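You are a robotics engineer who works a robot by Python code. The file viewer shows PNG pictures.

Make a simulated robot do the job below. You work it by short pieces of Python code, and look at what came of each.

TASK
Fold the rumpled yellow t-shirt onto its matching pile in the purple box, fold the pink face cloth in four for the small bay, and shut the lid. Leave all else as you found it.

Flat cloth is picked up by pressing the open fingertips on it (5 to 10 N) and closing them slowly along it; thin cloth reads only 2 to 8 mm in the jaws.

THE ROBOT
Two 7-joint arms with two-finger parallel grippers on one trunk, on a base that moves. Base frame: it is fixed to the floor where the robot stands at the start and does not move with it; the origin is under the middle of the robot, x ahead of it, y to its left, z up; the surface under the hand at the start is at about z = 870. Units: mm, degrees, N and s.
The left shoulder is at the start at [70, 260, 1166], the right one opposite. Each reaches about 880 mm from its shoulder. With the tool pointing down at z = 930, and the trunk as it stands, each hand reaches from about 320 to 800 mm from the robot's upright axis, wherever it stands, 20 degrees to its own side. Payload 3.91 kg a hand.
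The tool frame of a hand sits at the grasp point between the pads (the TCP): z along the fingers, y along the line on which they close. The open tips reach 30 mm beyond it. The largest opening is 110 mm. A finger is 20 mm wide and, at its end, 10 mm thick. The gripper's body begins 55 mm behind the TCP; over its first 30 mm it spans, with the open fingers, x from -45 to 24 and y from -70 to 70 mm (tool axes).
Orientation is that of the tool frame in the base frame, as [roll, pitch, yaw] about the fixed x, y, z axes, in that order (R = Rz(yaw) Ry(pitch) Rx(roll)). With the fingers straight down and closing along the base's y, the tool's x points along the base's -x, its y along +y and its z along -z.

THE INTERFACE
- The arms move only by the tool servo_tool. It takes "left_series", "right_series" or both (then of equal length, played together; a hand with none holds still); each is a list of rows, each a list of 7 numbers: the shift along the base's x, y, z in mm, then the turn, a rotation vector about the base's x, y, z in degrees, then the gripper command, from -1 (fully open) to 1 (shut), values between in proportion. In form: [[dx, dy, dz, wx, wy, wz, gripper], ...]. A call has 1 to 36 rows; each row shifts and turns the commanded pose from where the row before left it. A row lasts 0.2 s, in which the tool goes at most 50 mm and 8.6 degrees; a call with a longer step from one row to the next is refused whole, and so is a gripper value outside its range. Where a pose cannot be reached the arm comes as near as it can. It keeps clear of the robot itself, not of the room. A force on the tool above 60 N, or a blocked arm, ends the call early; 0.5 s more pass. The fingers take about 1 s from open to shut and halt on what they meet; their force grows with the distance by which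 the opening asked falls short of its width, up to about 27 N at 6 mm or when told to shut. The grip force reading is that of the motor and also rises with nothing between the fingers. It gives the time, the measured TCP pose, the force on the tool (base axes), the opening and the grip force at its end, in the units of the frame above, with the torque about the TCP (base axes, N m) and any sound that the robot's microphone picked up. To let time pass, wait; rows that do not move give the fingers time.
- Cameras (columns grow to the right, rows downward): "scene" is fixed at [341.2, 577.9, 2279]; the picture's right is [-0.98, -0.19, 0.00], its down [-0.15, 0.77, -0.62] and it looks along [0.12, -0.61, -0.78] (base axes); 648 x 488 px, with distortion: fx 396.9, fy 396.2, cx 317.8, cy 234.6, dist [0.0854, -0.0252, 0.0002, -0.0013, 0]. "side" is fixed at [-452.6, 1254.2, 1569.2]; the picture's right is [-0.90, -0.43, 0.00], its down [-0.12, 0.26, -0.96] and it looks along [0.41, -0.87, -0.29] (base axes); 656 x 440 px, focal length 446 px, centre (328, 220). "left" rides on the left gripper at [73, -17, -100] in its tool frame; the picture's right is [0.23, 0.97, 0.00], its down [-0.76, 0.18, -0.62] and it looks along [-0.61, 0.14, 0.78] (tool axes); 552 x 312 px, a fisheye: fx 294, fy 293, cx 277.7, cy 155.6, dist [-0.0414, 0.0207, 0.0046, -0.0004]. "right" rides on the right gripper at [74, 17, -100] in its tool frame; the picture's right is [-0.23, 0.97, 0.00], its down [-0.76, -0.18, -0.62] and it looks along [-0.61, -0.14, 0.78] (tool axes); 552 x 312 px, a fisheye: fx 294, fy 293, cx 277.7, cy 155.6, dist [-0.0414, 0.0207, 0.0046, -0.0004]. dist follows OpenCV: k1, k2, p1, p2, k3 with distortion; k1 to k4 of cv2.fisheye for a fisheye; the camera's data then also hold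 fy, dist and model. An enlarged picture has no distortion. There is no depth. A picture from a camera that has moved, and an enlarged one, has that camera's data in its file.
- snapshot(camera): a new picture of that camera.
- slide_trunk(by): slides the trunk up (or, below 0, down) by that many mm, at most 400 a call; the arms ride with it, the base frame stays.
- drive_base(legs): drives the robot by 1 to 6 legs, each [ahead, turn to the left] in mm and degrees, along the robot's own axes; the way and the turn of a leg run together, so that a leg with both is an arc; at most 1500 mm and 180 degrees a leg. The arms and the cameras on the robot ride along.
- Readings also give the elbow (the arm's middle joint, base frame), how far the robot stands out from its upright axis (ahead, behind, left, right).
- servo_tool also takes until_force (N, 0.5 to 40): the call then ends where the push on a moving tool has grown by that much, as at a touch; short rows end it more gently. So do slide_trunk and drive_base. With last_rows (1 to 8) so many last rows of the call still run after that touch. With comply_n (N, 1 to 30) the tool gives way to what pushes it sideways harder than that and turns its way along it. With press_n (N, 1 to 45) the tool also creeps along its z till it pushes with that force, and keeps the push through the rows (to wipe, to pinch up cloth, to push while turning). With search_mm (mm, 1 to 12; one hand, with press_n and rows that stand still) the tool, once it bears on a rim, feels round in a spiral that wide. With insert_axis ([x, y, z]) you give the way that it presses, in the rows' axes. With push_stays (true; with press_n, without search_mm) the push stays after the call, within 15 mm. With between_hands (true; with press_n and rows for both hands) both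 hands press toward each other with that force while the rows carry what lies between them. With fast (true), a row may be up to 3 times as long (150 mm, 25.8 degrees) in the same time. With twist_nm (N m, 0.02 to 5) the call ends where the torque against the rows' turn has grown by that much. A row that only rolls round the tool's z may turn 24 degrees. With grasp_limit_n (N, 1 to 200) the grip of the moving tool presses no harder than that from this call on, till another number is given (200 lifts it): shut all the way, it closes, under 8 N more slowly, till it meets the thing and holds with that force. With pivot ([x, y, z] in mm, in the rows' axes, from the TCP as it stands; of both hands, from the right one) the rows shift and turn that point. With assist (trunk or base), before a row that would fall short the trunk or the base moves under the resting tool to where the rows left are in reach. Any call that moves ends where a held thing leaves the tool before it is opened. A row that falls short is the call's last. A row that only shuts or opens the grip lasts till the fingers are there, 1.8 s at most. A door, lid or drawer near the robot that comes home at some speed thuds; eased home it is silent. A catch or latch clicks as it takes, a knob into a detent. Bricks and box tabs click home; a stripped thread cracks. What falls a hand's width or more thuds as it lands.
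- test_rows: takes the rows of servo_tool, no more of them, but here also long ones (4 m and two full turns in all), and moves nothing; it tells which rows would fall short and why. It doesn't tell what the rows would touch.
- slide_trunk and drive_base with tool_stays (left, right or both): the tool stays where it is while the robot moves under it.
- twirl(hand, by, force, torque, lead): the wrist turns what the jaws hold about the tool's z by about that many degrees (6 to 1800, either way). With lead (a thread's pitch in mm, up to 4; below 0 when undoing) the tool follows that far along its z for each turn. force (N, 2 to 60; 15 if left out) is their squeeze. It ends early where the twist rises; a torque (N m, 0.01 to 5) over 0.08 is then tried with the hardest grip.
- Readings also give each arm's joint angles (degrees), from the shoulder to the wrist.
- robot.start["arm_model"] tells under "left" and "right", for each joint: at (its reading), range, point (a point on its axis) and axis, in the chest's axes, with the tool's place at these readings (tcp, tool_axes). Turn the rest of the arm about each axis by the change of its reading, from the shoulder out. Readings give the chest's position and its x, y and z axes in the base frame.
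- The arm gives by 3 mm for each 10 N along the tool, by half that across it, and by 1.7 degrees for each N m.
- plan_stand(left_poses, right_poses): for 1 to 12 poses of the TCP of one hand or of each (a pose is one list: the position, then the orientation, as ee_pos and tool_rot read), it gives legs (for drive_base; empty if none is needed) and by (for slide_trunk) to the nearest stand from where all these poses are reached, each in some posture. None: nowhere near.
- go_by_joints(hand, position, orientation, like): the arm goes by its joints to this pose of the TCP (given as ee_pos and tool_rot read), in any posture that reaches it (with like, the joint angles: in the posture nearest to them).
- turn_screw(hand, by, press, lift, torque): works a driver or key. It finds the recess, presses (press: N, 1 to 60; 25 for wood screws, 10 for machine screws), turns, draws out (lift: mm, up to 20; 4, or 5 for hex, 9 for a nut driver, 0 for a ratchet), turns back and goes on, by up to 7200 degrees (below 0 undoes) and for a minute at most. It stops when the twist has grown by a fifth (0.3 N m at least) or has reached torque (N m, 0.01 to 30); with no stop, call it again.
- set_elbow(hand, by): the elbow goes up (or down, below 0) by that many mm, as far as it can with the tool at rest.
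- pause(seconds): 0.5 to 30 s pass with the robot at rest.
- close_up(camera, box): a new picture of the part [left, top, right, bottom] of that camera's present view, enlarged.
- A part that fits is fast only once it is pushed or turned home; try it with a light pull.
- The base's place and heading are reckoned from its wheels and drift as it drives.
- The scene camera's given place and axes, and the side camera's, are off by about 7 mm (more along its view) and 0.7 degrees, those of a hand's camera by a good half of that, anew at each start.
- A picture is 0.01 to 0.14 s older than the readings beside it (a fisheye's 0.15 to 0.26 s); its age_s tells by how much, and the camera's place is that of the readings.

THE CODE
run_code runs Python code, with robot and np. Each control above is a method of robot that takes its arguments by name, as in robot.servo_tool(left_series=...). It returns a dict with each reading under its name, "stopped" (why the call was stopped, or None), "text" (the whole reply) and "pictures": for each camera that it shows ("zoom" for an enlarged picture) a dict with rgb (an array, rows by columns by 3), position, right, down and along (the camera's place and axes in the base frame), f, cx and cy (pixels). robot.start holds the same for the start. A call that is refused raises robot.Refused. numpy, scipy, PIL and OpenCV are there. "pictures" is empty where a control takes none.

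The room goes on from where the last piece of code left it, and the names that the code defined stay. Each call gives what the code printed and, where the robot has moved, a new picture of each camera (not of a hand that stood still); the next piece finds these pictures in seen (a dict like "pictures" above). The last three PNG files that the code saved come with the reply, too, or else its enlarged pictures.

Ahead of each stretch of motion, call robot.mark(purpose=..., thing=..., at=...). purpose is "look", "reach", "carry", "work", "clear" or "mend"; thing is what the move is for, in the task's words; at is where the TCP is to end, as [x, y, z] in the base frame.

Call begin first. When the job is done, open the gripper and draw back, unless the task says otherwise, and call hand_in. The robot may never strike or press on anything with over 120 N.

Request:
begin()

```text
The code runs in /workdir/runs/start0.
time: 0.0
left_ee_pos: [527.3, 82.3, 1136.2]
left_tool_rot: [180.0, 0.0, -180.0]
left_contact_force: [0.0, 0.0, 0.0]
left_moment: [0.0, 0.0, 0.0]
left_gripper_width: 109.9
left_finger_force: 0.1
left_joint angles: [128.9, 6.9, -109.3, 84.7, -80.4, 39.6, 164.5]
left_elbow: [371.0, 277.0, 1396.0]
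right_ee_pos: [533.9, -340.6, 1136.3]
right_tool_rot: [179.9, 0.0, -180.0]
right_contact_force: [0.0, 0.0, 0.0]
right_moment: [0.0, 0.0, 0.0]
right_gripper_width: 109.9
right_finger_force: 0.1
right_joint angles: [-43.5, 146.7, 53.0, 90.3, -82.8, 37.3, 136.7]
right_elbow: [311.0, -447.0, 1392.0]
trunk travel left (down, up): [-676.0, 264.0]
robot x, y, heading: [-1.2, -0.1, 0.2]
stands out: [590.0, 280.0, 350.0, 530.0]
chest position: [0.2, -0.1, 1165.9]
chest axes: [[1.0, 0.0, -0.0002], [0.0, 1.0, 0.0001], [0.0002, -0.0001, 1.0]]
at 0 s; pictures: scene, right, left, side
```

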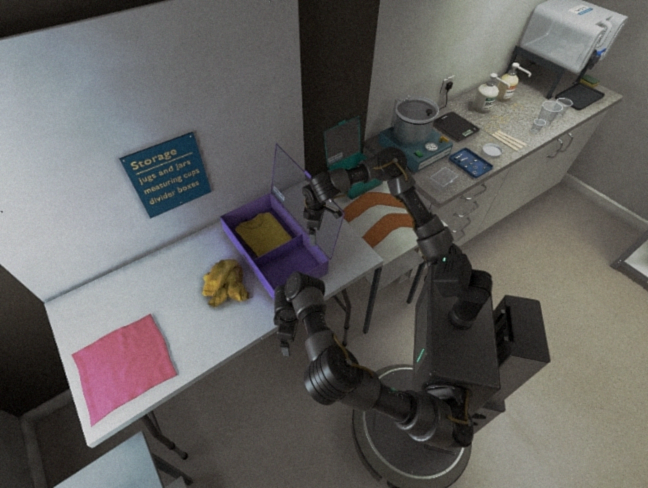

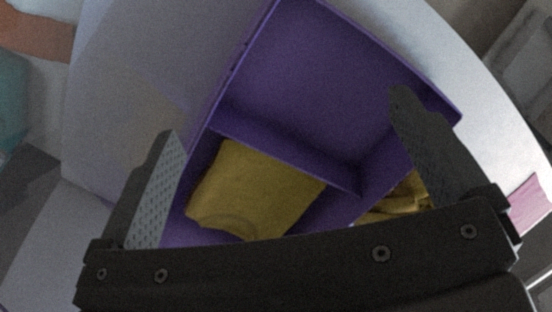

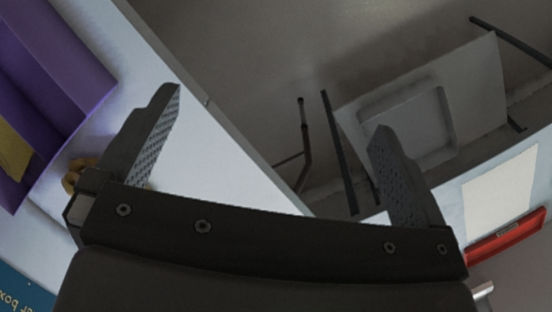

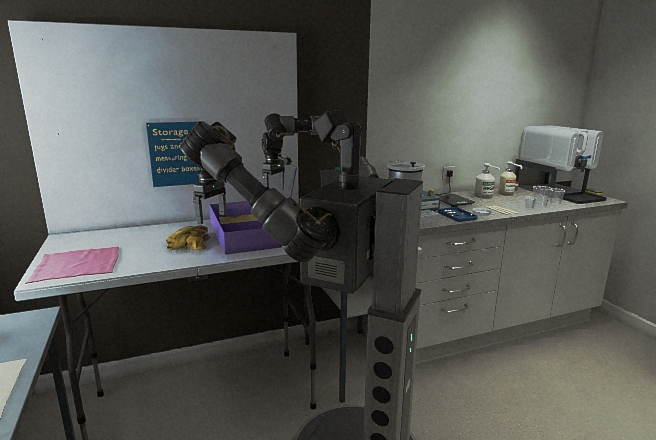

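```python
import numpy as np, cv2
from PIL import Image
print(robot.start.keys())
for k,v in robot.start['pictures'].items():
    print(k,{a:(b if a!='rgb' else b.shape) for a,b in v.items()})
r=robot.close_up(camera='scene',box=[190,130,370,320])
print(r['text'])
Image.fromarray(r['pictures']['zoom']['rgb']).save('z1.png')
r2=robot.close_up(camera='scene',box=[40,230,280,460])
Image.fromarray(r2['pictures']['zoom']['rgb']).save('z2.png')
r3=robot.close_up(camera='side',box=[140,150,320,290])
Image.fromarray(r3['pictures']['zoom']['rgb']).save('z3.png')
print({a:(b if a!='rgb' else b.shape) for a,b in r['pictures']['zoom'].items()})
print(robot.start['arm_model'])
```

```text
dict_keys(['stopped', 'text', 'time', 'left_ee_pos', 'left_tool_rot', 'left_contact_force', 'left_moment', 'left_gripper_width', 'left_finger_force', 'left_joint angles', 'left_elbow', 'right_ee_pos', 'right_tool_rot', 'right_contact_force', 'right_moment', 'right_gripper_width', 'right_finger_force', 'right_joint angles', 'right_elbow', 'trunk travel left (down, up)', 'robot x, y, heading', 'stands out', 'chest position', 'chest axes', 'pictures', 'arm_model'])
scene {'position': array([ 341.2,  577.9, 2279. ]), 'right': array([-0.9825, -0.1865,  0.    ]), 'down': array([-0.1456,  0.7674, -0.6245]), 'along': array([ 0.1164, -0.6135, -0.7811]), 'f': 396.9, 'cx': 317.8, 'cy': 234.6, 'fy': 396.2, 'dist': array([ 0.0854, -0.0252,  0.0002, -0.0013,  0.    ]), 'model': 'radial', 'age_s': 0.046, 'rgb': (488, 648, 3)}
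right {'position': array([ 459.5, -324.3, 1237. ]), 'right': array([0.2277, 0.9738, 0.0015]), 'down': array([ 0.7609, -0.1788,  0.6238]), 'along': array([ 0.6077, -0.141 , -0.7816]), 'f': 294.0, 'cx': 277.7, 'cy': 155.6, 'fy': 293.0, 'dist': array([-0.0414,  0.0207,  0.0046, -0.0004]), 'model': 'fisheye', 'age_s': 0.168, 'rgb': (312, 552, 3)}
left {'position': array([ 453.2,   65.2, 1235.1]), 'right': array([-2.262e-01,  9.741e-01,  3.000e-04]), 'down': array([0.7615, 0.1767, 0.6235]), 'along': array([ 0.6073,  0.1413, -0.7818]), 'f': 294.0, 'cx': 277.7, 'cy': 155.6, 'fy': 293.0, 'dist': array([-0.0414,  0.0207,  0.0046, -0.0004]), 'model': 'fisheye', 'age_s': 0.224, 'rgb': (312, 552, 3)}
side {'position': array([-452.6, 1254.2, 1569.2]), 'right': array([-0.9046, -0.4262,  0.    ]), 'down': array([-0.1243,  0.2638, -0.9566]), 'along': array([ 0.4077, -0.8653, -0.2916]), 'f': 445.9, 'cx': 328.0, 'cy': 220.0, 'age_s': 0.021, 'rgb': (440, 656, 3)}
2.58 times; it has an f, cx and cy of its own
{'position': array([ 341.2,  577.9, 2279. ]), 'right': array([-0.9825, -0.1865,  0.    ]), 'down': array([-0.1456,  0.7674, -0.6245]), 'along': array([ 0.1164, -0.6135, -0.7811]), 'f': 1022.4, 'cx': 419.8, 'cy': 268.2, 'age_s': 0.046, 'rgb': (488, 648, 3)}
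{'left': {'at': [128.92, 6.9, -109.35, 84.74, -80.42, 39.63, 164.5], 'range': [[-66.0, 170.0], [-23.0, 147.0], [-147.0, 147.0], [2.0, 144.0], [-84.0, 84.0], [-115.0, 115.0], [-172.0, 172.0]], 'point': [[69.8, 187.9, 0.1], [69.8, 260.3, 0.1], [157.4, 273.9, 70.9], [371.2, 276.7, 230.3], [479.1, 69.2, 220.3], [526.8, 82.5, 160.6], [526.8, 82.5, 105.6]], 'axis': [[0.0, -1.0, 0.0001], [-0.6283, 0.0001, 0.7779], [-0.7723, -0.1202, -0.6238], [0.5619, 0.3288, -0.759], [-0.7419, -0.2055, -0.6382], [-0.2673, 0.9636, 0.0004], [-0.0004, -0.0005, 1.0]], 'slides': [False, False, False, False, False, False, False], 'tcp': [526.9, 82.5, -29.4], 'tool_axes': [[-1.0, 0.0, -0.0004], [0.0, 1.0, 0.0005], [0.0004, 0.0005, -1.0]]}, 'right': {'at': [-43.52, 146.69, 53.04, 90.26, -82.78, 37.28, 136.7], 'range': [[-66.0, 170.0], [-23.0, 147.0], [-147.0, 147.0], [2.0, 144.0], [-84.0, 84.0], [-115.0, 115.0], [-172.0, 172.0]], 'point': [[69.8, -187.7, 0.1], [69.8, -260.0, 0.1], [135.1, -322.3, 68.9], [310.4, -447.1, 226.5], [499.0, -308.5, 222.4], [533.3, -340.6, 160.8], [533.3, -340.5, 105.8]], 'axis': [[0.0, -1.0, 0.0001], [-0.7253, 0.0001, 0.6885], [0.5754, -0.5491, 0.6062], [-0.3522, 0.5025, 0.7895], [0.5787, -0.546, 0.6057], [0.6854, 0.7282, 0.0015], [0.001, 0.0011, -1.0]], 'slides': [False, False, False, False, False, False, False], 'tcp': [533.5, -340.4, -29.2], 'tool_axes': [[-1.0, -0.0006, -0.001], [-0.0006, 1.0, 0.0011], [0.001, 0.0011, -1.0]]}}
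at 0 s; pictures: z1.png, z2.png, z3.png
```

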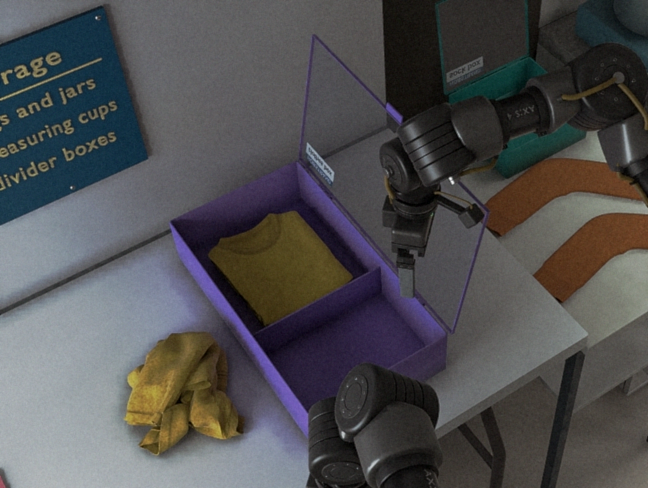

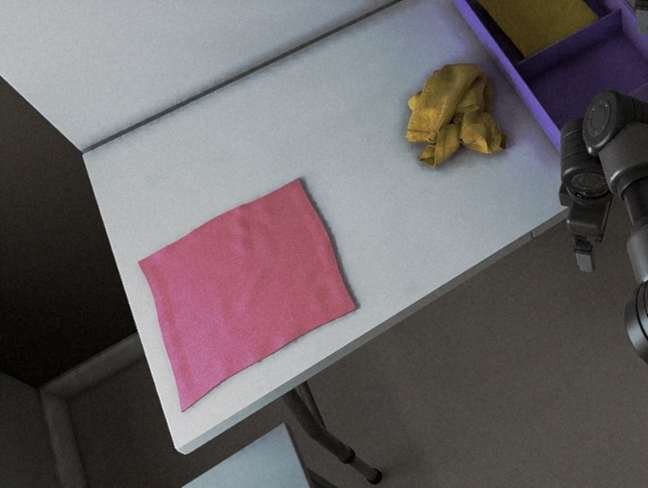

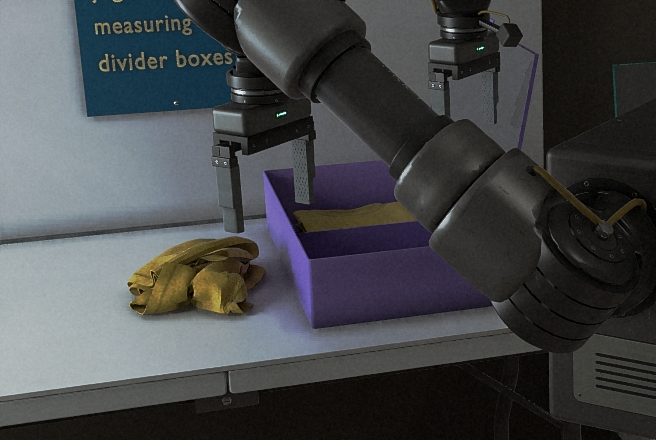

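```python
from scipy.spatial.transform import Rotation as Rot
def ray(p,uv):
    uv=np.array(uv,float).reshape(-1,2)
    f=p['f']; fy=p.get('fy',f)
    K=np.array([[f,0,p['cx']],[0,fy,p['cy']],[0,0,1.]])
    m=p.get('model')
    if m=='fisheye':
        n=cv2.fisheye.undistortPoints(uv.reshape(-1,1,2),K,np.array(p['dist'],float)).reshape(-1,2)
    elif m=='radial':
        n=cv2.undistortPoints(uv.reshape(-1,1,2),K,np.array(p['dist'],float)).reshape(-1,2)
    else:
        n=(uv-[p['cx'],p['cy']])/[f,fy]
    d=n[:,:1]*p['right']+n[:,1:]*p['down']+p['along']
    return d/np.linalg.norm(d,axis=1,keepdims=True)
def onz(p,uv,z=870):
    d=ray(p,uv); o=np.array(p['position'],float)
    t=(z-o[2])/d[:,2]
    return o+d*t[:,None]
def proj(p,X):
    X=np.array(X,float).reshape(-1,3)-p['position']
    c=np.stack([X@p['right'],X@p['down'],X@p['along']],1)
    f=p['f']; fy=p.get('fy',f)
    K=np.array([[f,0,p['cx']],[0,fy,p['cy']],[0,0,1.]])
    m=p.get('model')
    if m=='fisheye':
        x,y,z=c.T; r=np.hypot(x,y); th=np.arctan2(r,z); k=p['dist']
        td=th*(1+k[0]*th**2+k[1]*th**4+k[2]*th**6+k[3]*th**8)
        s=td/np.maximum(r,1e-9)
        return np.stack([f*x*s+p['cx'],fy*y*s+p['cy']],1)
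    if m=='radial':
        return cv2.projectPoints(c,np.zeros(3),np.zeros(3),K,np.array(p['dist'],float))[0].reshape(-1,2)
    return np.stack([f*c[:,0]/c[:,2]+p['cx'],fy*c[:,1]/c[:,2]+p['cy']],1)
def tri(obs):
    A=np.zeros((3,3));b=np.zeros(3)
    L=[]
    for p,uv in obs:
        d=ray(p,uv)[0];M=np.eye(3)-np.outer(d,d);A+=M;b+=M@p['position'];L.append((M,p['position']))
    X=np.linalg.solve(A,b)
    return X,[round(float(np.linalg.norm(M@(X-o))),1) for M,o in L]
np.set_printoptions(precision=1,suppress=True)
Z1=r['pictures']['zoom'];Z2=r2['pictures']['zoom'];Z3=r3['pictures']['zoom']
S=robot.start['pictures']
print('table near-left corner',tri([(Z2,(180,449)),(S['side'],(14,292))]))
print('table far-left',tri([(Z2,(83,152)),(S['side'],(48,234))]))
print('pink',onz(Z2,[(302,178),(356,308),(182,411),(139,262)]))
print('pink tri',tri([(Z2,(302,178)),(S['side'],(118,247))]),tri([(Z2,(356,308)),(S['side'],(112,272))]),tri([(Z2,(182,411)),(S['side'],(27,283))]),tri([(Z2,(139,262)),(S['side'],(45,254))]))
print('table',onz(Z2,[(180,449),(83,152),(530,232),(400,0)]),onz(Z1,[(586,335),(0,315),(170,232)]))
print('box corners top',tri([(Z1,(171,222)),(Z3,(264,171))]))
print('shirt',onz(Z1,[(125,420),(180,335),(225,345),(243,432),(155,455)]))
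```

```text
table near-left corner (array([1091.2,  444.2,  888.9]), [20.5, 20.5])
table far-left (array([1507.1,   36.9,  913.3]), [24.8, 24.8])
pink [[1106.   -26.1  870. ]
 [ 915.5  178.2  870. ]
 [1113.6  376.3  870. ]
 [1308.8  173.1  870. ]]
pink tri (array([1099.8,    7.2,  906.7]), [22.3, 22.3]) (array([913.5, 200.6, 901.3]), [17.2, 17.2]) (array([1108.6,  393.3,  897.2]), [16.1, 16.1]) (array([1295.2,  199.1,  907.5]), [19.2, 19.2])
table [[1088.9  425.3  870. ]
 [1527.6   -0.3  870. ]
 [ 671.4   -2.9  870. ]
 [1084.8 -454.5  870. ]] [[ 250.6 -439.9  870. ]
 [1234.2 -295.3  870. ]
 [1012.5 -526.9  870. ]]
box corners top (array([ 963.6, -425.7, 1007.2]), [17.6, 17.6])
shirt [[ 950.8 -140.9  870. ]
 [ 919.5 -312.9  870. ]
 [ 839.2 -307.5  870. ]
 [ 761.7 -154.9  870. ]
 [ 883.1  -91.   870. ]]
at 0 s; pictures: none, as the robot has not moved
```

```python
def cu(cam,box,name=None):
    r=robot.close_up(camera=cam,box=[int(b) for b in box]); p=r['pictures']['zoom']
    if name: Image.fromarray(p['rgb']).save(name)
    return p
def bright(im,g=0.7):
    return (255*(im/255.)**g).astype(np.uint8)
def save(im,name,scale=1,g=1.0):
    if g!=1: im=bright(im,g)
    if scale!=1: im=cv2.resize(im,None,fx=scale,fy=scale,interpolation=cv2.INTER_CUBIC)
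    Image.fromarray(im).save(name)
A=cu('scene',[190,250,270,315]); save(A['rgb'],'a.png',1.6,0.7)
B=cu('scene',[215,185,335,295]); save(B['rgb'],'b.png',1.6,0.7)
C=cu('side',[155,205,235,265]); save(C['rgb'],'c.png',1.6,0.7)
```

```text
at 0 s; pictures: a.png, b.png, c.png
```

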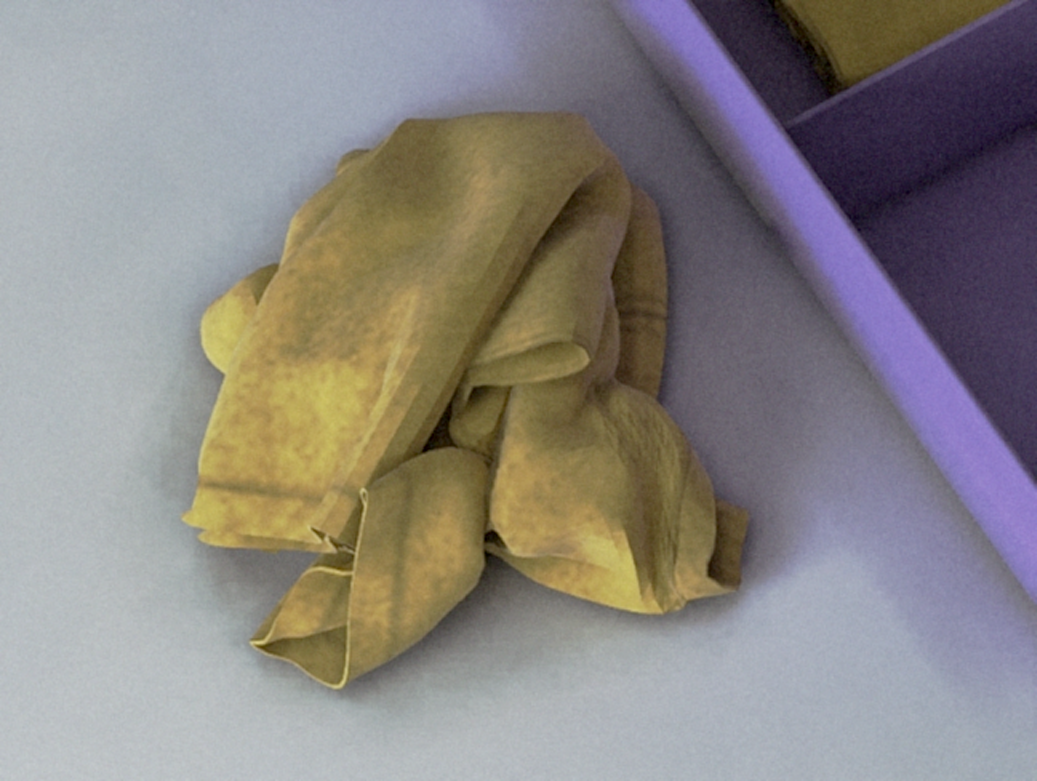

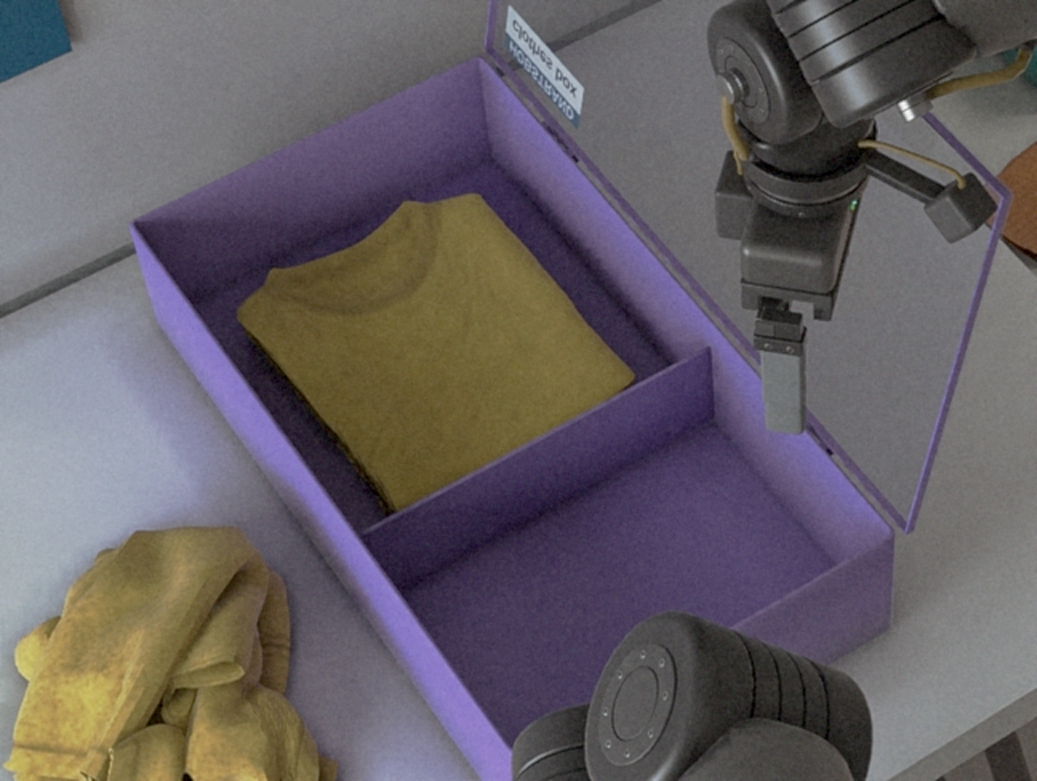

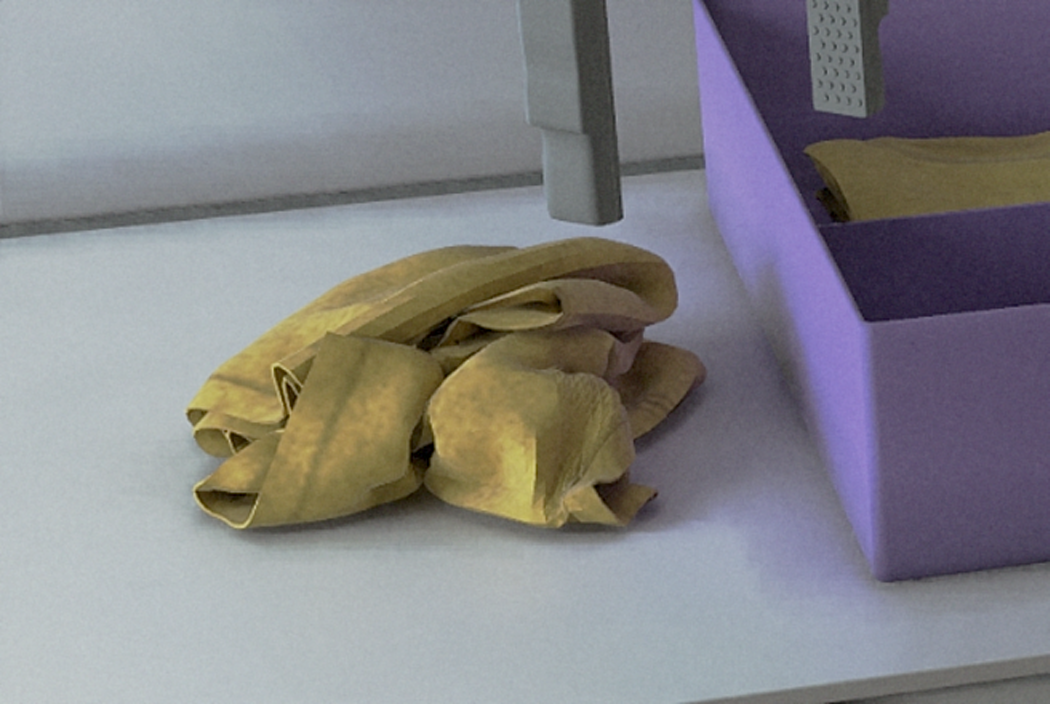

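```python
def Rm(rpy): return Rot.from_euler('xyz',rpy,degrees=True).as_matrix()
def tips(st,h):
    P=np.array(st[h+'_ee_pos']);R=Rm(st[h+'_tool_rot']);w=st[h+'_gripper_width']/2
    out=[]
    for s in (1,-1):
        out.append(np.array([P+R@np.array([x,s*y,30]) for x,y in [(-10,w),(10,w),(10,w+10),(-10,w+10)]]))
    return out
def overlay(p,polys,name,scale=1.6,g=0.6,col=(255,0,0)):
    im=cv2.resize(bright(p['rgb'],g),None,fx=scale,fy=scale,interpolation=cv2.INTER_CUBIC)
    for P in polys:
        uv=(proj(p,P)+0.5)*scale-0.5
        cv2.polylines(im,[np.round(uv*16).astype(np.int32)],True,col,1,cv2.LINE_AA,4)
    if name: Image.fromarray(im).save(name)
    return im
st=robot.start
T=tips(st,'left')+tips(st,'right')
D1=cu('scene',[250,310,330,370]); D2=cu('scene',[275,190,355,250]); D3=cu('side',[180,160,300,240])
overlay(D1,T,'a.png');overlay(D2,T,'b.png');overlay(D3,T,'c.png')
for D in (D1,D2,D3):
    print([ (proj(D,t).mean(0)+.5)*1.6-.5 for t in T])
```

```text
[array([441.9, 618. ]), array([557.4, 154.2]), array([ 774.8, -814. ]), array([  854.9, -1130.6])]
[array([ 120.8, 2164.1]), array([ 235.7, 1702.6]), array([451.9, 739.4]), array([531.6, 424.5])]
[array([219.9, 599.6]), array([414.1, 517.8]), array([796.7, 349.9]), array([924.2, 297. ])]
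at 0 s; pictures: a.png, b.png, c.png
```

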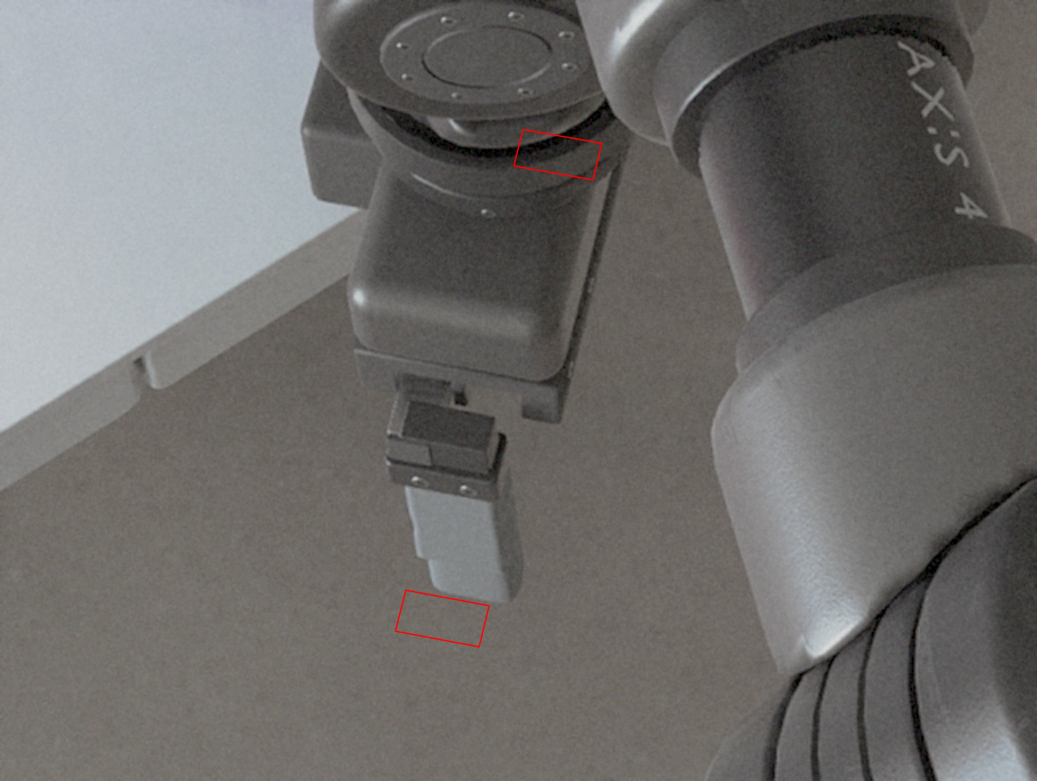

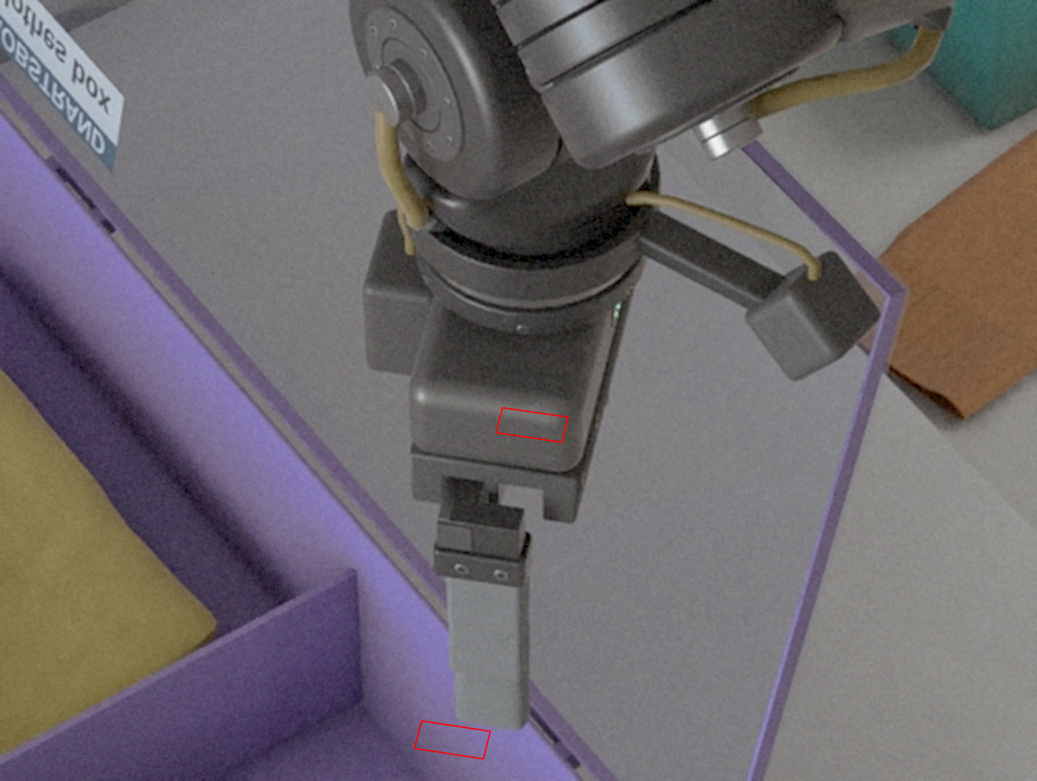

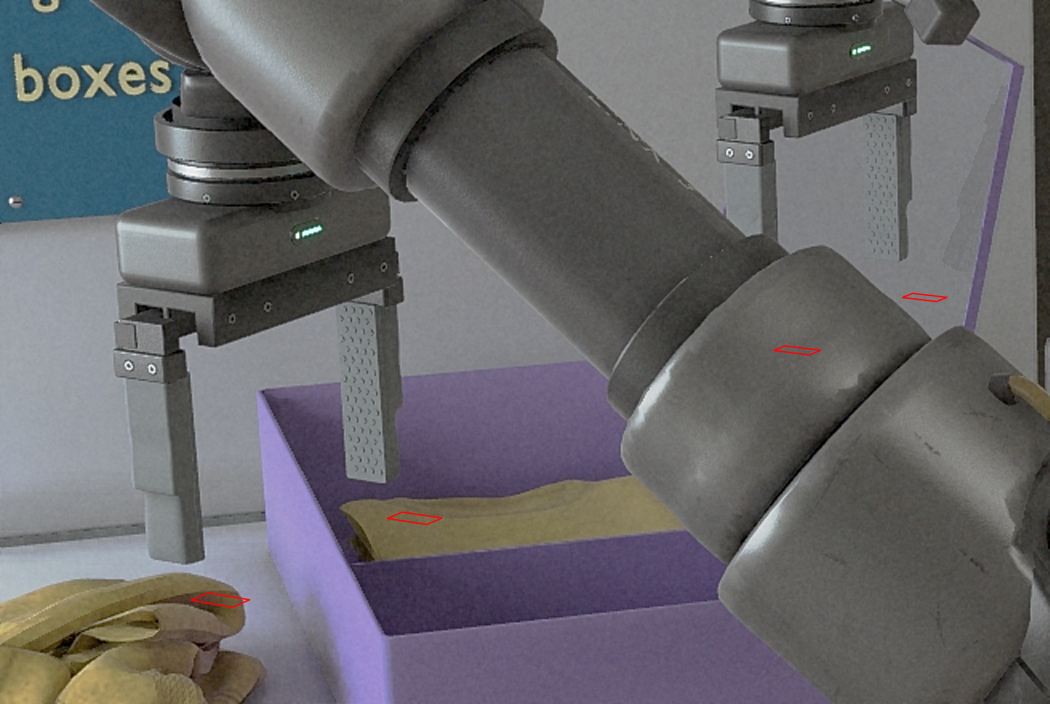

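```python
E1=cu('scene',[55,300,205,455]); E2=cu('side',[5,225,135,312]); E3=cu('side',[200,190,320,280])
save(E1['rgb'],'a.png',1.6,0.7);save(E2['rgb'],'b.png',1.6,0.7);save(E3['rgb'],'c.png',1.6,0.6)
```

```text
at 0 s; pictures: a.png, b.png, c.png
```

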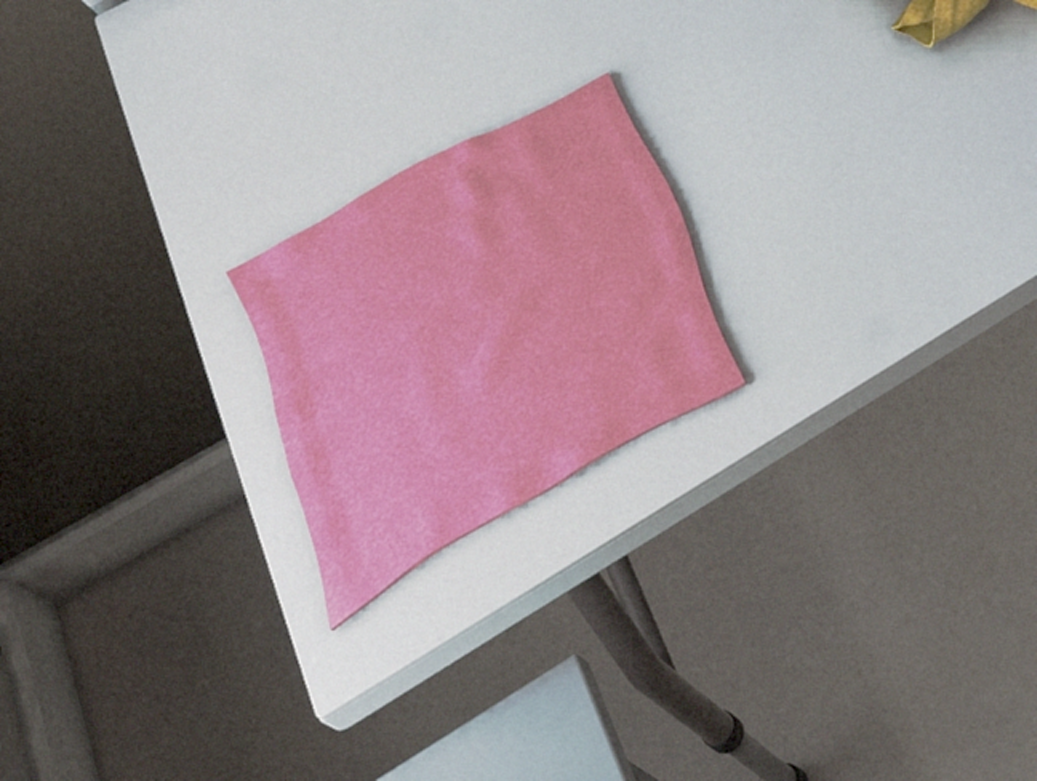

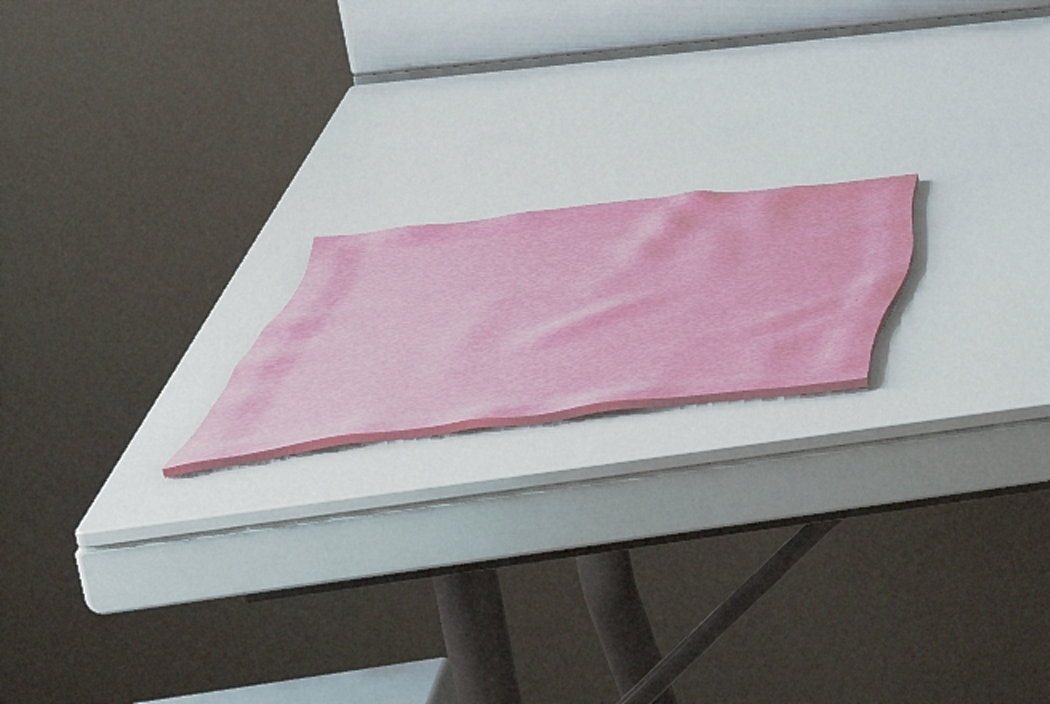

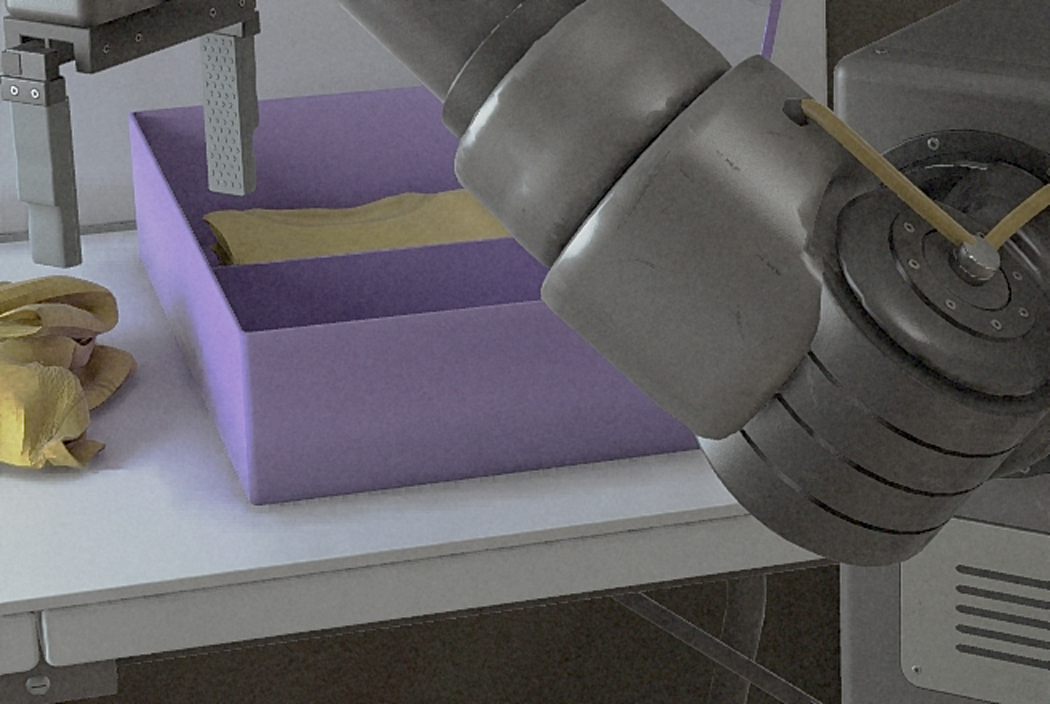

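```python
save(S['right']['rgb'],'a.png',2,0.7);save(S['left']['rgb'],'b.png',2,0.7)
E4=cu('scene',[20,110,320,330]); save(E4['rgb'],'c.png',1.6,0.7)
```

```text
at 0 s; pictures: a.png, b.png, c.png
```

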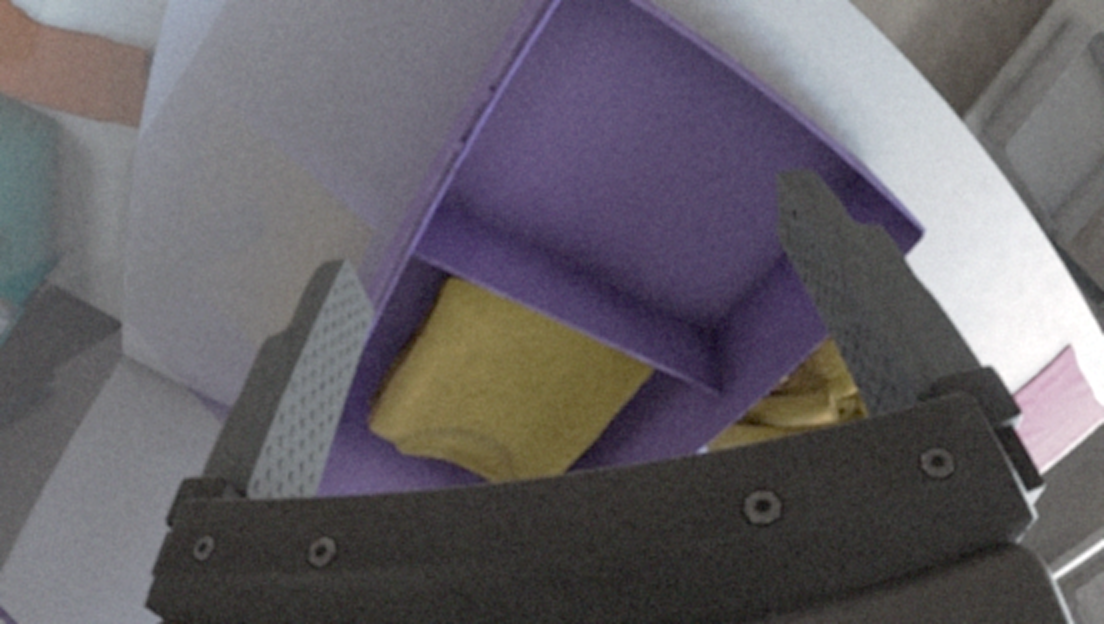

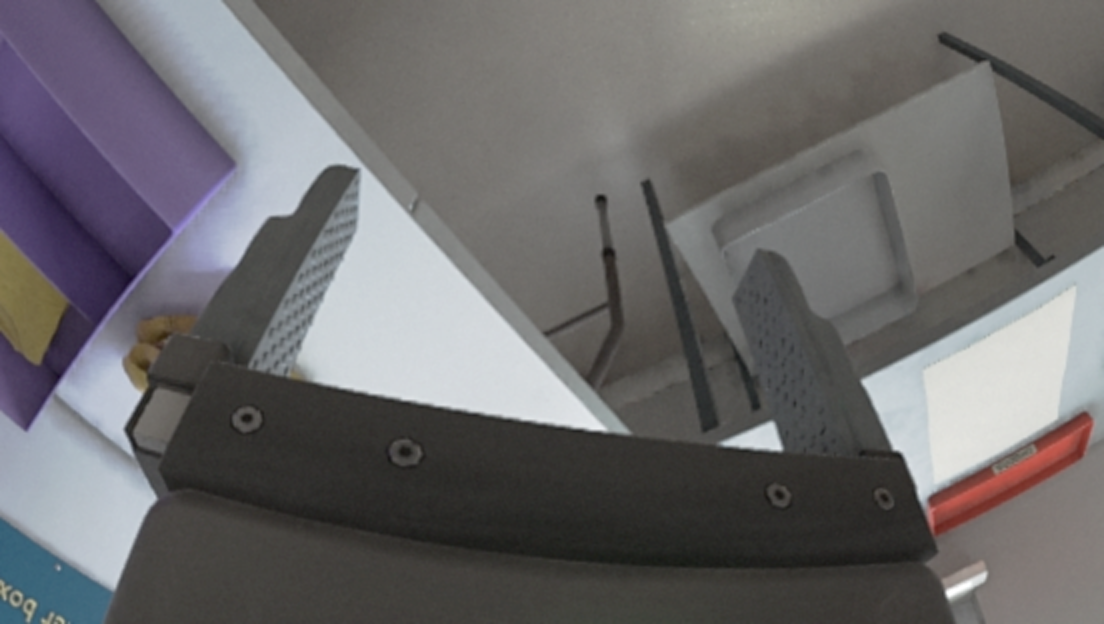

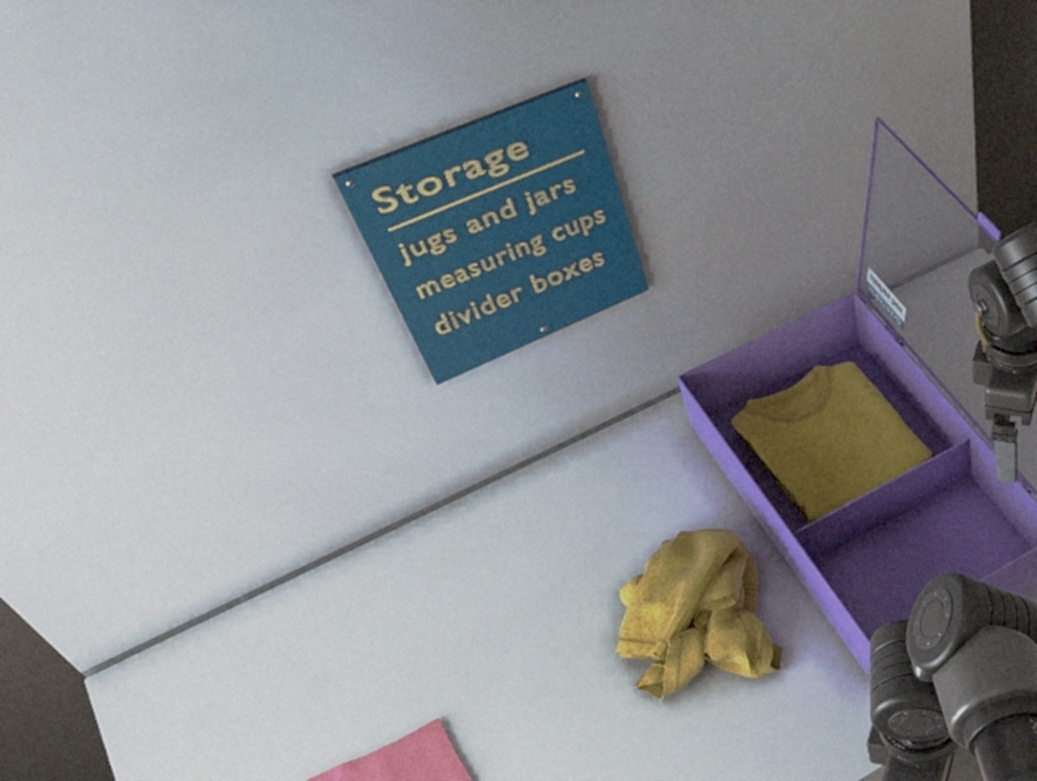

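```python
from scipy.optimize import least_squares
def px(u,v,s=1.6): return ((u+.5)/s-.5,(v+.5)/s-.5)
CORR={k:np.zeros(6) for k in ('scene','side','left','right')}
def corr(p,cam,c=None):
    c=CORR[cam] if c is None else c
    q=dict(p); M=np.stack([p['right'],p['down'],p['along']],1)
    M2=M@Rot.from_rotvec(c[3:],degrees=True).as_matrix()
    q['position']=np.array(p['position'])+M@c[:3]; q['right'],q['down'],q['along']=M2.T
    return q
known=[('scene',D1,px(472,599),(527.3,147.3,1106.2)),('scene',D2,px(491,726),(533.9,-275.6,1106.3)),
 ('side',D3,px(168,561),(527.3,147.3,1106.2)),('side',D3,px(366,481),(527.3,27.3,1106.2)),('side',D3,px(885,259),(533.9,-395.6,1106.3))]
pts={
 'pFR':[('scene',E1,px(608,73)),('side',E2,px(918,174))],
 'pNR':[('scene',E1,px(745,382)),('side',E2,px(867,378)),('right',S['right'],px(1070,346,2))],
 'pNL':[('scene',E1,px(332,628)),('side',E2,px(163,468))],
 'pFL':[('scene',E1,px(227,272)),('side',E2,px(314,237))],
 'tNL':[('scene',E1,px(316,716)),('side',E2,px(76,533))],
 'tFL':[('scene',E1,px(97,17)),('side',E2,px(351,86))],
 'bFLt':[('scene',B,px(131,223)),('side',E3,px(130,112)),('left',S['left'],px(27,431,2))],
 'bNLt':[('side',E3,px(246,333)),('left',S['left'],px(172,232,2)),('right',S['right'],px(925,232,2))],
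 'bNLb':[('side',E3,px(255,505)),('left',S['left'],px(237,164,2))],
 'divR':[('scene',B,px(711,346)),('right',S['right'],px(415,255,2))],
 'seam':[('scene',D1,px(138,356)),('side',E3,px(41,600)),('left',S['left'],px(408,208,2))],
 'lidN':[('scene',D2,px(906,289)),('side',D3,px(1023,66))],
 'shirtC':[('scene',A,px(341,688)),('side',C,px(243,528))],
}
names=list(pts); cams=['scene','side','left','right']
def fit():
    X0=np.array([tri([(p,uv) for c,p,uv in pts[n]])[0] for n in names])
    def res(x):
        cc={c:x[6*i:6*i+6] for i,c in enumerate(cams)}; X=x[24:].reshape(-1,3); o=[]
        def e(c,p,uv,P,s):
            q=corr(p,c,cc[c]); d=ray(q,uv)[0]; w=np.array(P)-q['position']; o.extend((w-d*(d@w))/s)
        for c,p,uv,P in known: e(c,p,uv,P,1.2)
        for n,P in zip(names,X):
            for c,p,uv in pts[n]: e(c,p,uv,P,1.2 if c in('scene','side') else 2.0)
        for c in cams:
            s=(5,5,8,.5,.5,.5) if c in('scene','side') else (2.5,2.5,3,.3,.3,.3)
            o.extend(cc[c]/s)
        Z={n:P[2] for n,P in zip(names,X)}
        zt=np.mean([Z[k] for k in('tNL','tFL','bNLb','seam')])
        o.extend([(Z[k]-zt)/1.2 for k in('tNL','tFL','bNLb','seam')]); o.append((zt-870)/5)
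        o.append((Z['bFLt']-Z['bNLt'])/1.)
        return np.array(o)
    s=least_squares(res,np.r_[np.zeros(24),X0.ravel()],loss='soft_l1')
    return s
s=fit(); print(s.cost,np.abs(s.fun).max())
for i,c in enumerate(cams): CORR[c]=s.x[6*i:6*i+6]; print(c,np.round(CORR[c],2).tolist())
PX=dict(zip(names,s.x[24:].reshape(-1,3)))
for n in names: print(n,PX[n],tri([(corr(p,c),uv) for c,p,uv in pts[n]])[1])
```

```text
12.0635762244825 2.0275931030742953
scene [0.45, 1.73, -2.78, -0.22, -0.51, -0.38]
side [0.59, -0.69, 5.47, -0.56, 0.5, -0.31]
left [0.16, 1.05, -3.61, -0.38, -0.38, -0.07]
right [0.2, -2.52, 0.11, 0.25, 0.1, -0.21]
pFR [1119.1   -6.1  874.5] [0.4, 0.4]
pNR [921.2 194.2 875.2] [0.7, 0.0, 0.7]
pNL [1116.   394.6  875.3] [0.3, 0.3]
pFL [1314.2  193.6  876.3] [0.1, 0.1]
tNL [1101.6  442.3  868.8] [0.3, 0.3]
tFL [1534.3   25.1  869.2] [0.1, 0.1]
bFLt [ 986.5 -455.6  967.6] [0.2, 0.7, 0.9]
bNLt [ 654.  -138.1  967.8] [1.3, 2.0, 0.8]
bNLb [ 656.8 -139.9  869.4] [0.8, 0.8]
divR [ 617.3 -445.   949.5] [0.4, 0.4]
seam [676.5   6.3 868.6] [2.8, 1.7, 3.2]
lidN [ 434.5 -362.7 1218.6] [0.4, 0.4]
shirtC [887.3 -73.8 874.2] [1.1, 1.1]
at 0 s; pictures: none, as the robot has not moved
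```

```python
TH=-44.2
RT=Rot.from_euler('z',TH,degrees=True).as_matrix()
def toT(X): return np.array(X,float)@RT
def toB(X): return np.array(X,float)@RT.T
ZT=869.
def sc(box,cam='scene'): return corr(cu(cam,box),cam)
def ortho(p,ur,vr,z=ZT,s=1.5,grid=50,g=0.7):
    us=np.arange(ur[1],ur[0],-1/s); vs=np.arange(vr[1],vr[0],-1/s)
    V,U=np.meshgrid(vs,us)
    X=toB(np.stack([U.ravel(),V.ravel(),np.full(U.size,z)],1))
    uv=proj(p,X).reshape(*U.shape,2).astype(np.float32)
    im=cv2.remap(bright(p['rgb'],g),uv[...,0],uv[...,1],cv2.INTER_CUBIC)
    if grid:
        ov=im.copy()
        for u in range(int(np.ceil(ur[0]/grid))*grid,int(ur[1]),grid):
            y=int((ur[1]-u)*s); cv2.line(ov,(0,y),(im.shape[1],y),(0,255,255),1)
        for v in range(int(np.ceil(vr[0]/grid))*grid,int(vr[1]),grid):
            x=int((vr[1]-v)*s); cv2.line(ov,(x,0),(x,im.shape[0]),(0,255,255),1)
        im=cv2.addWeighted(im,.78,ov,.22,0)
        for u in range(int(np.ceil(ur[0]/grid))*grid,int(ur[1]),grid):
            y=int((ur[1]-u)*s); cv2.putText(im,str(u),(2,y+4),0,.4,(255,0,0),1,cv2.LINE_AA)
        for v in range(int(np.ceil(vr[0]/grid))*grid,int(vr[1]),grid):
            x=int((vr[1]-v)*s); cv2.putText(im,str(v),(x-12,12),0,.4,(255,0,0),1,cv2.LINE_AA)
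    return im
for n in names: print(n,toT(PX[n]))
Bc=corr(B,'scene'); Cc=corr(C,'side'); E3c=corr(E3,'side'); Rc=corr(S['right'],'right'); Lc=corr(S['left'],'left')
print('box top',toT(onz(Bc,[px(131,223),px(482,55),px(895,530)],967.7)))
print('div',toT(onz(Bc,[px(711,346),px(365,533)],949.5)))
print('pile FL',toT(tri([(Bc,px(238,313)),(E3c,px(203,217))])[0]),tri([(Bc,px(238,313)),(E3c,px(203,217))])[1])
X,e=tri([(Bc,px(478,194)),(Rc,px(371,428,2))]);print('pile FR',toT(X),e)
X,e=tri([(Bc,px(634,376)),(Rc,px(448,278,2))]);print('pile NR',toT(X),e)
X,e=tri([(Bc,px(238,313)),(Lc,px(36,364,2))]);print('pile FL',toT(X),e)
W=sc([20,170,400,460])
save(ortho(W,(400,1150),(-200,1150),s=.9),'a.png')
save(ortho(Bc,(500,1100),(0,450),z=905,s=1.6),'b.png')
print(toT(st['left_ee_pos']),toT(st['right_ee_pos']))
```

```text
pFR [806.5 775.9 874.5]
pNR [525.  781.5 875.2]
pNL [ 525.  1060.9  875.3]
pFL [ 807.2 1055.   876.3]
tNL [ 481.4 1085.   868.8]
tFL [1082.4 1087.7  869.2]
bFLt [1024.8  361.2  967.6]
bNLt [565.1 357.  967.8]
bNLb [568.4 357.6 869.4]
divR [752.8 111.3 949.5]
seam [480.6 476.2 868.6]
lidN [ 564.4   42.9 1218.6]
shirtC [687.6 565.7 874.2]
box top [[1025.   361.1  967.7]
 [1027.2  109.4  967.7]
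 [ 569.1  105.6  967.7]]
div [[752.5 111.3 949.5]
 [750.2 350.1 949.5]]
pile FL [971.  326.1 909.5] [0.4, 0.4]
pile FR [975.  149.5 907.2] [0.9, 0.9]
pile NR [793.2 143.9 900.8] [0.1, 0.1]
pile FL [969.3 325.3 912.1] [1.0, 1.0]
[ 320.7  426.6 1136.2] [ 620.2  128.  1136.3]
at 0 s; pictures: a.png, b.png
```

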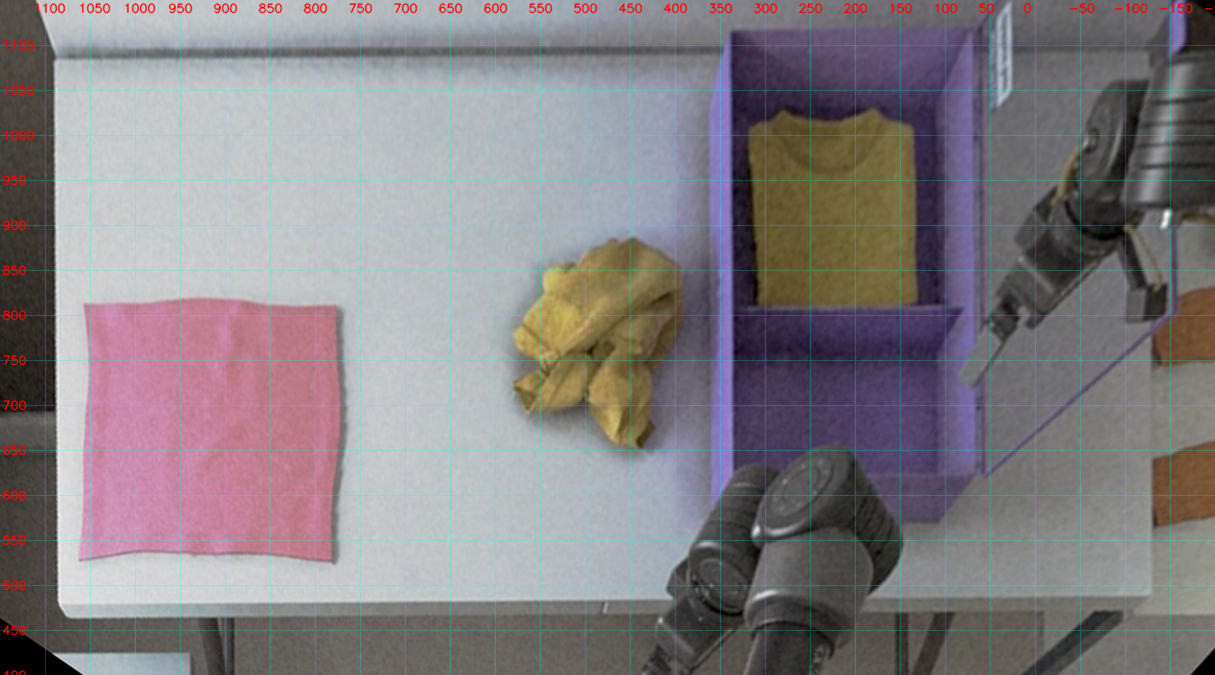

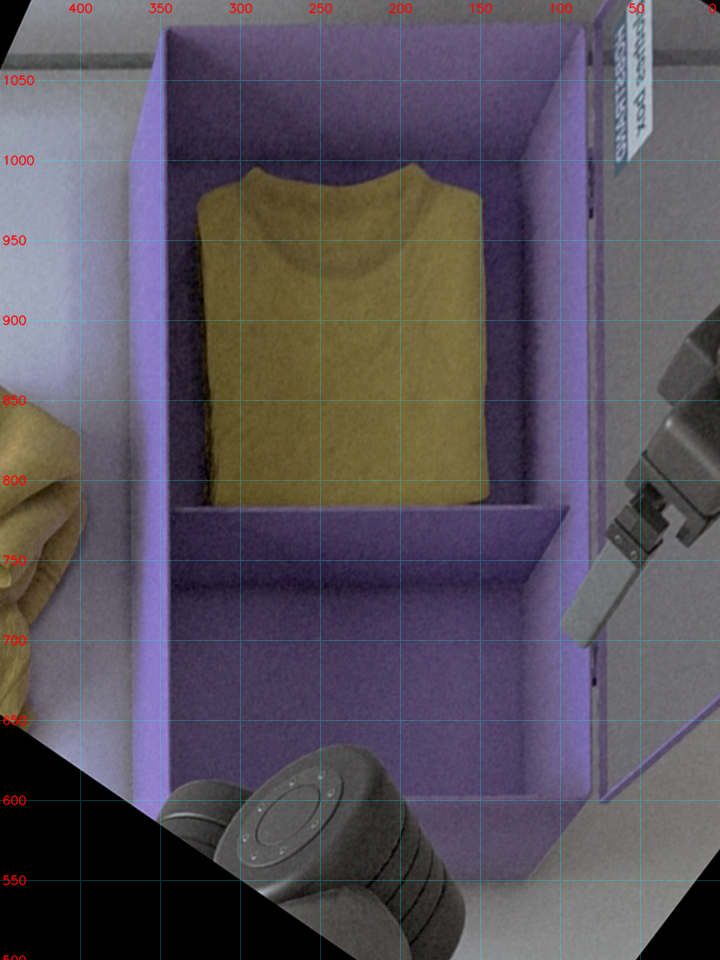

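```python
F1=sc([30,330,480,488]); F2=sc([0,270,440,440],'side'); F3=sc([300,250,560,488])
save(F1['rgb'],'a.png',1.6,0.6);save(F2['rgb'],'b.png',1.6,0.6);save(ortho(corr(S['scene'],'scene'),(-450,1100),(-450,1300),z=0,s=.6,grid=100,g=.6),'c.png')
```

```text
at 0 s; pictures: a.png, b.png, c.png
```

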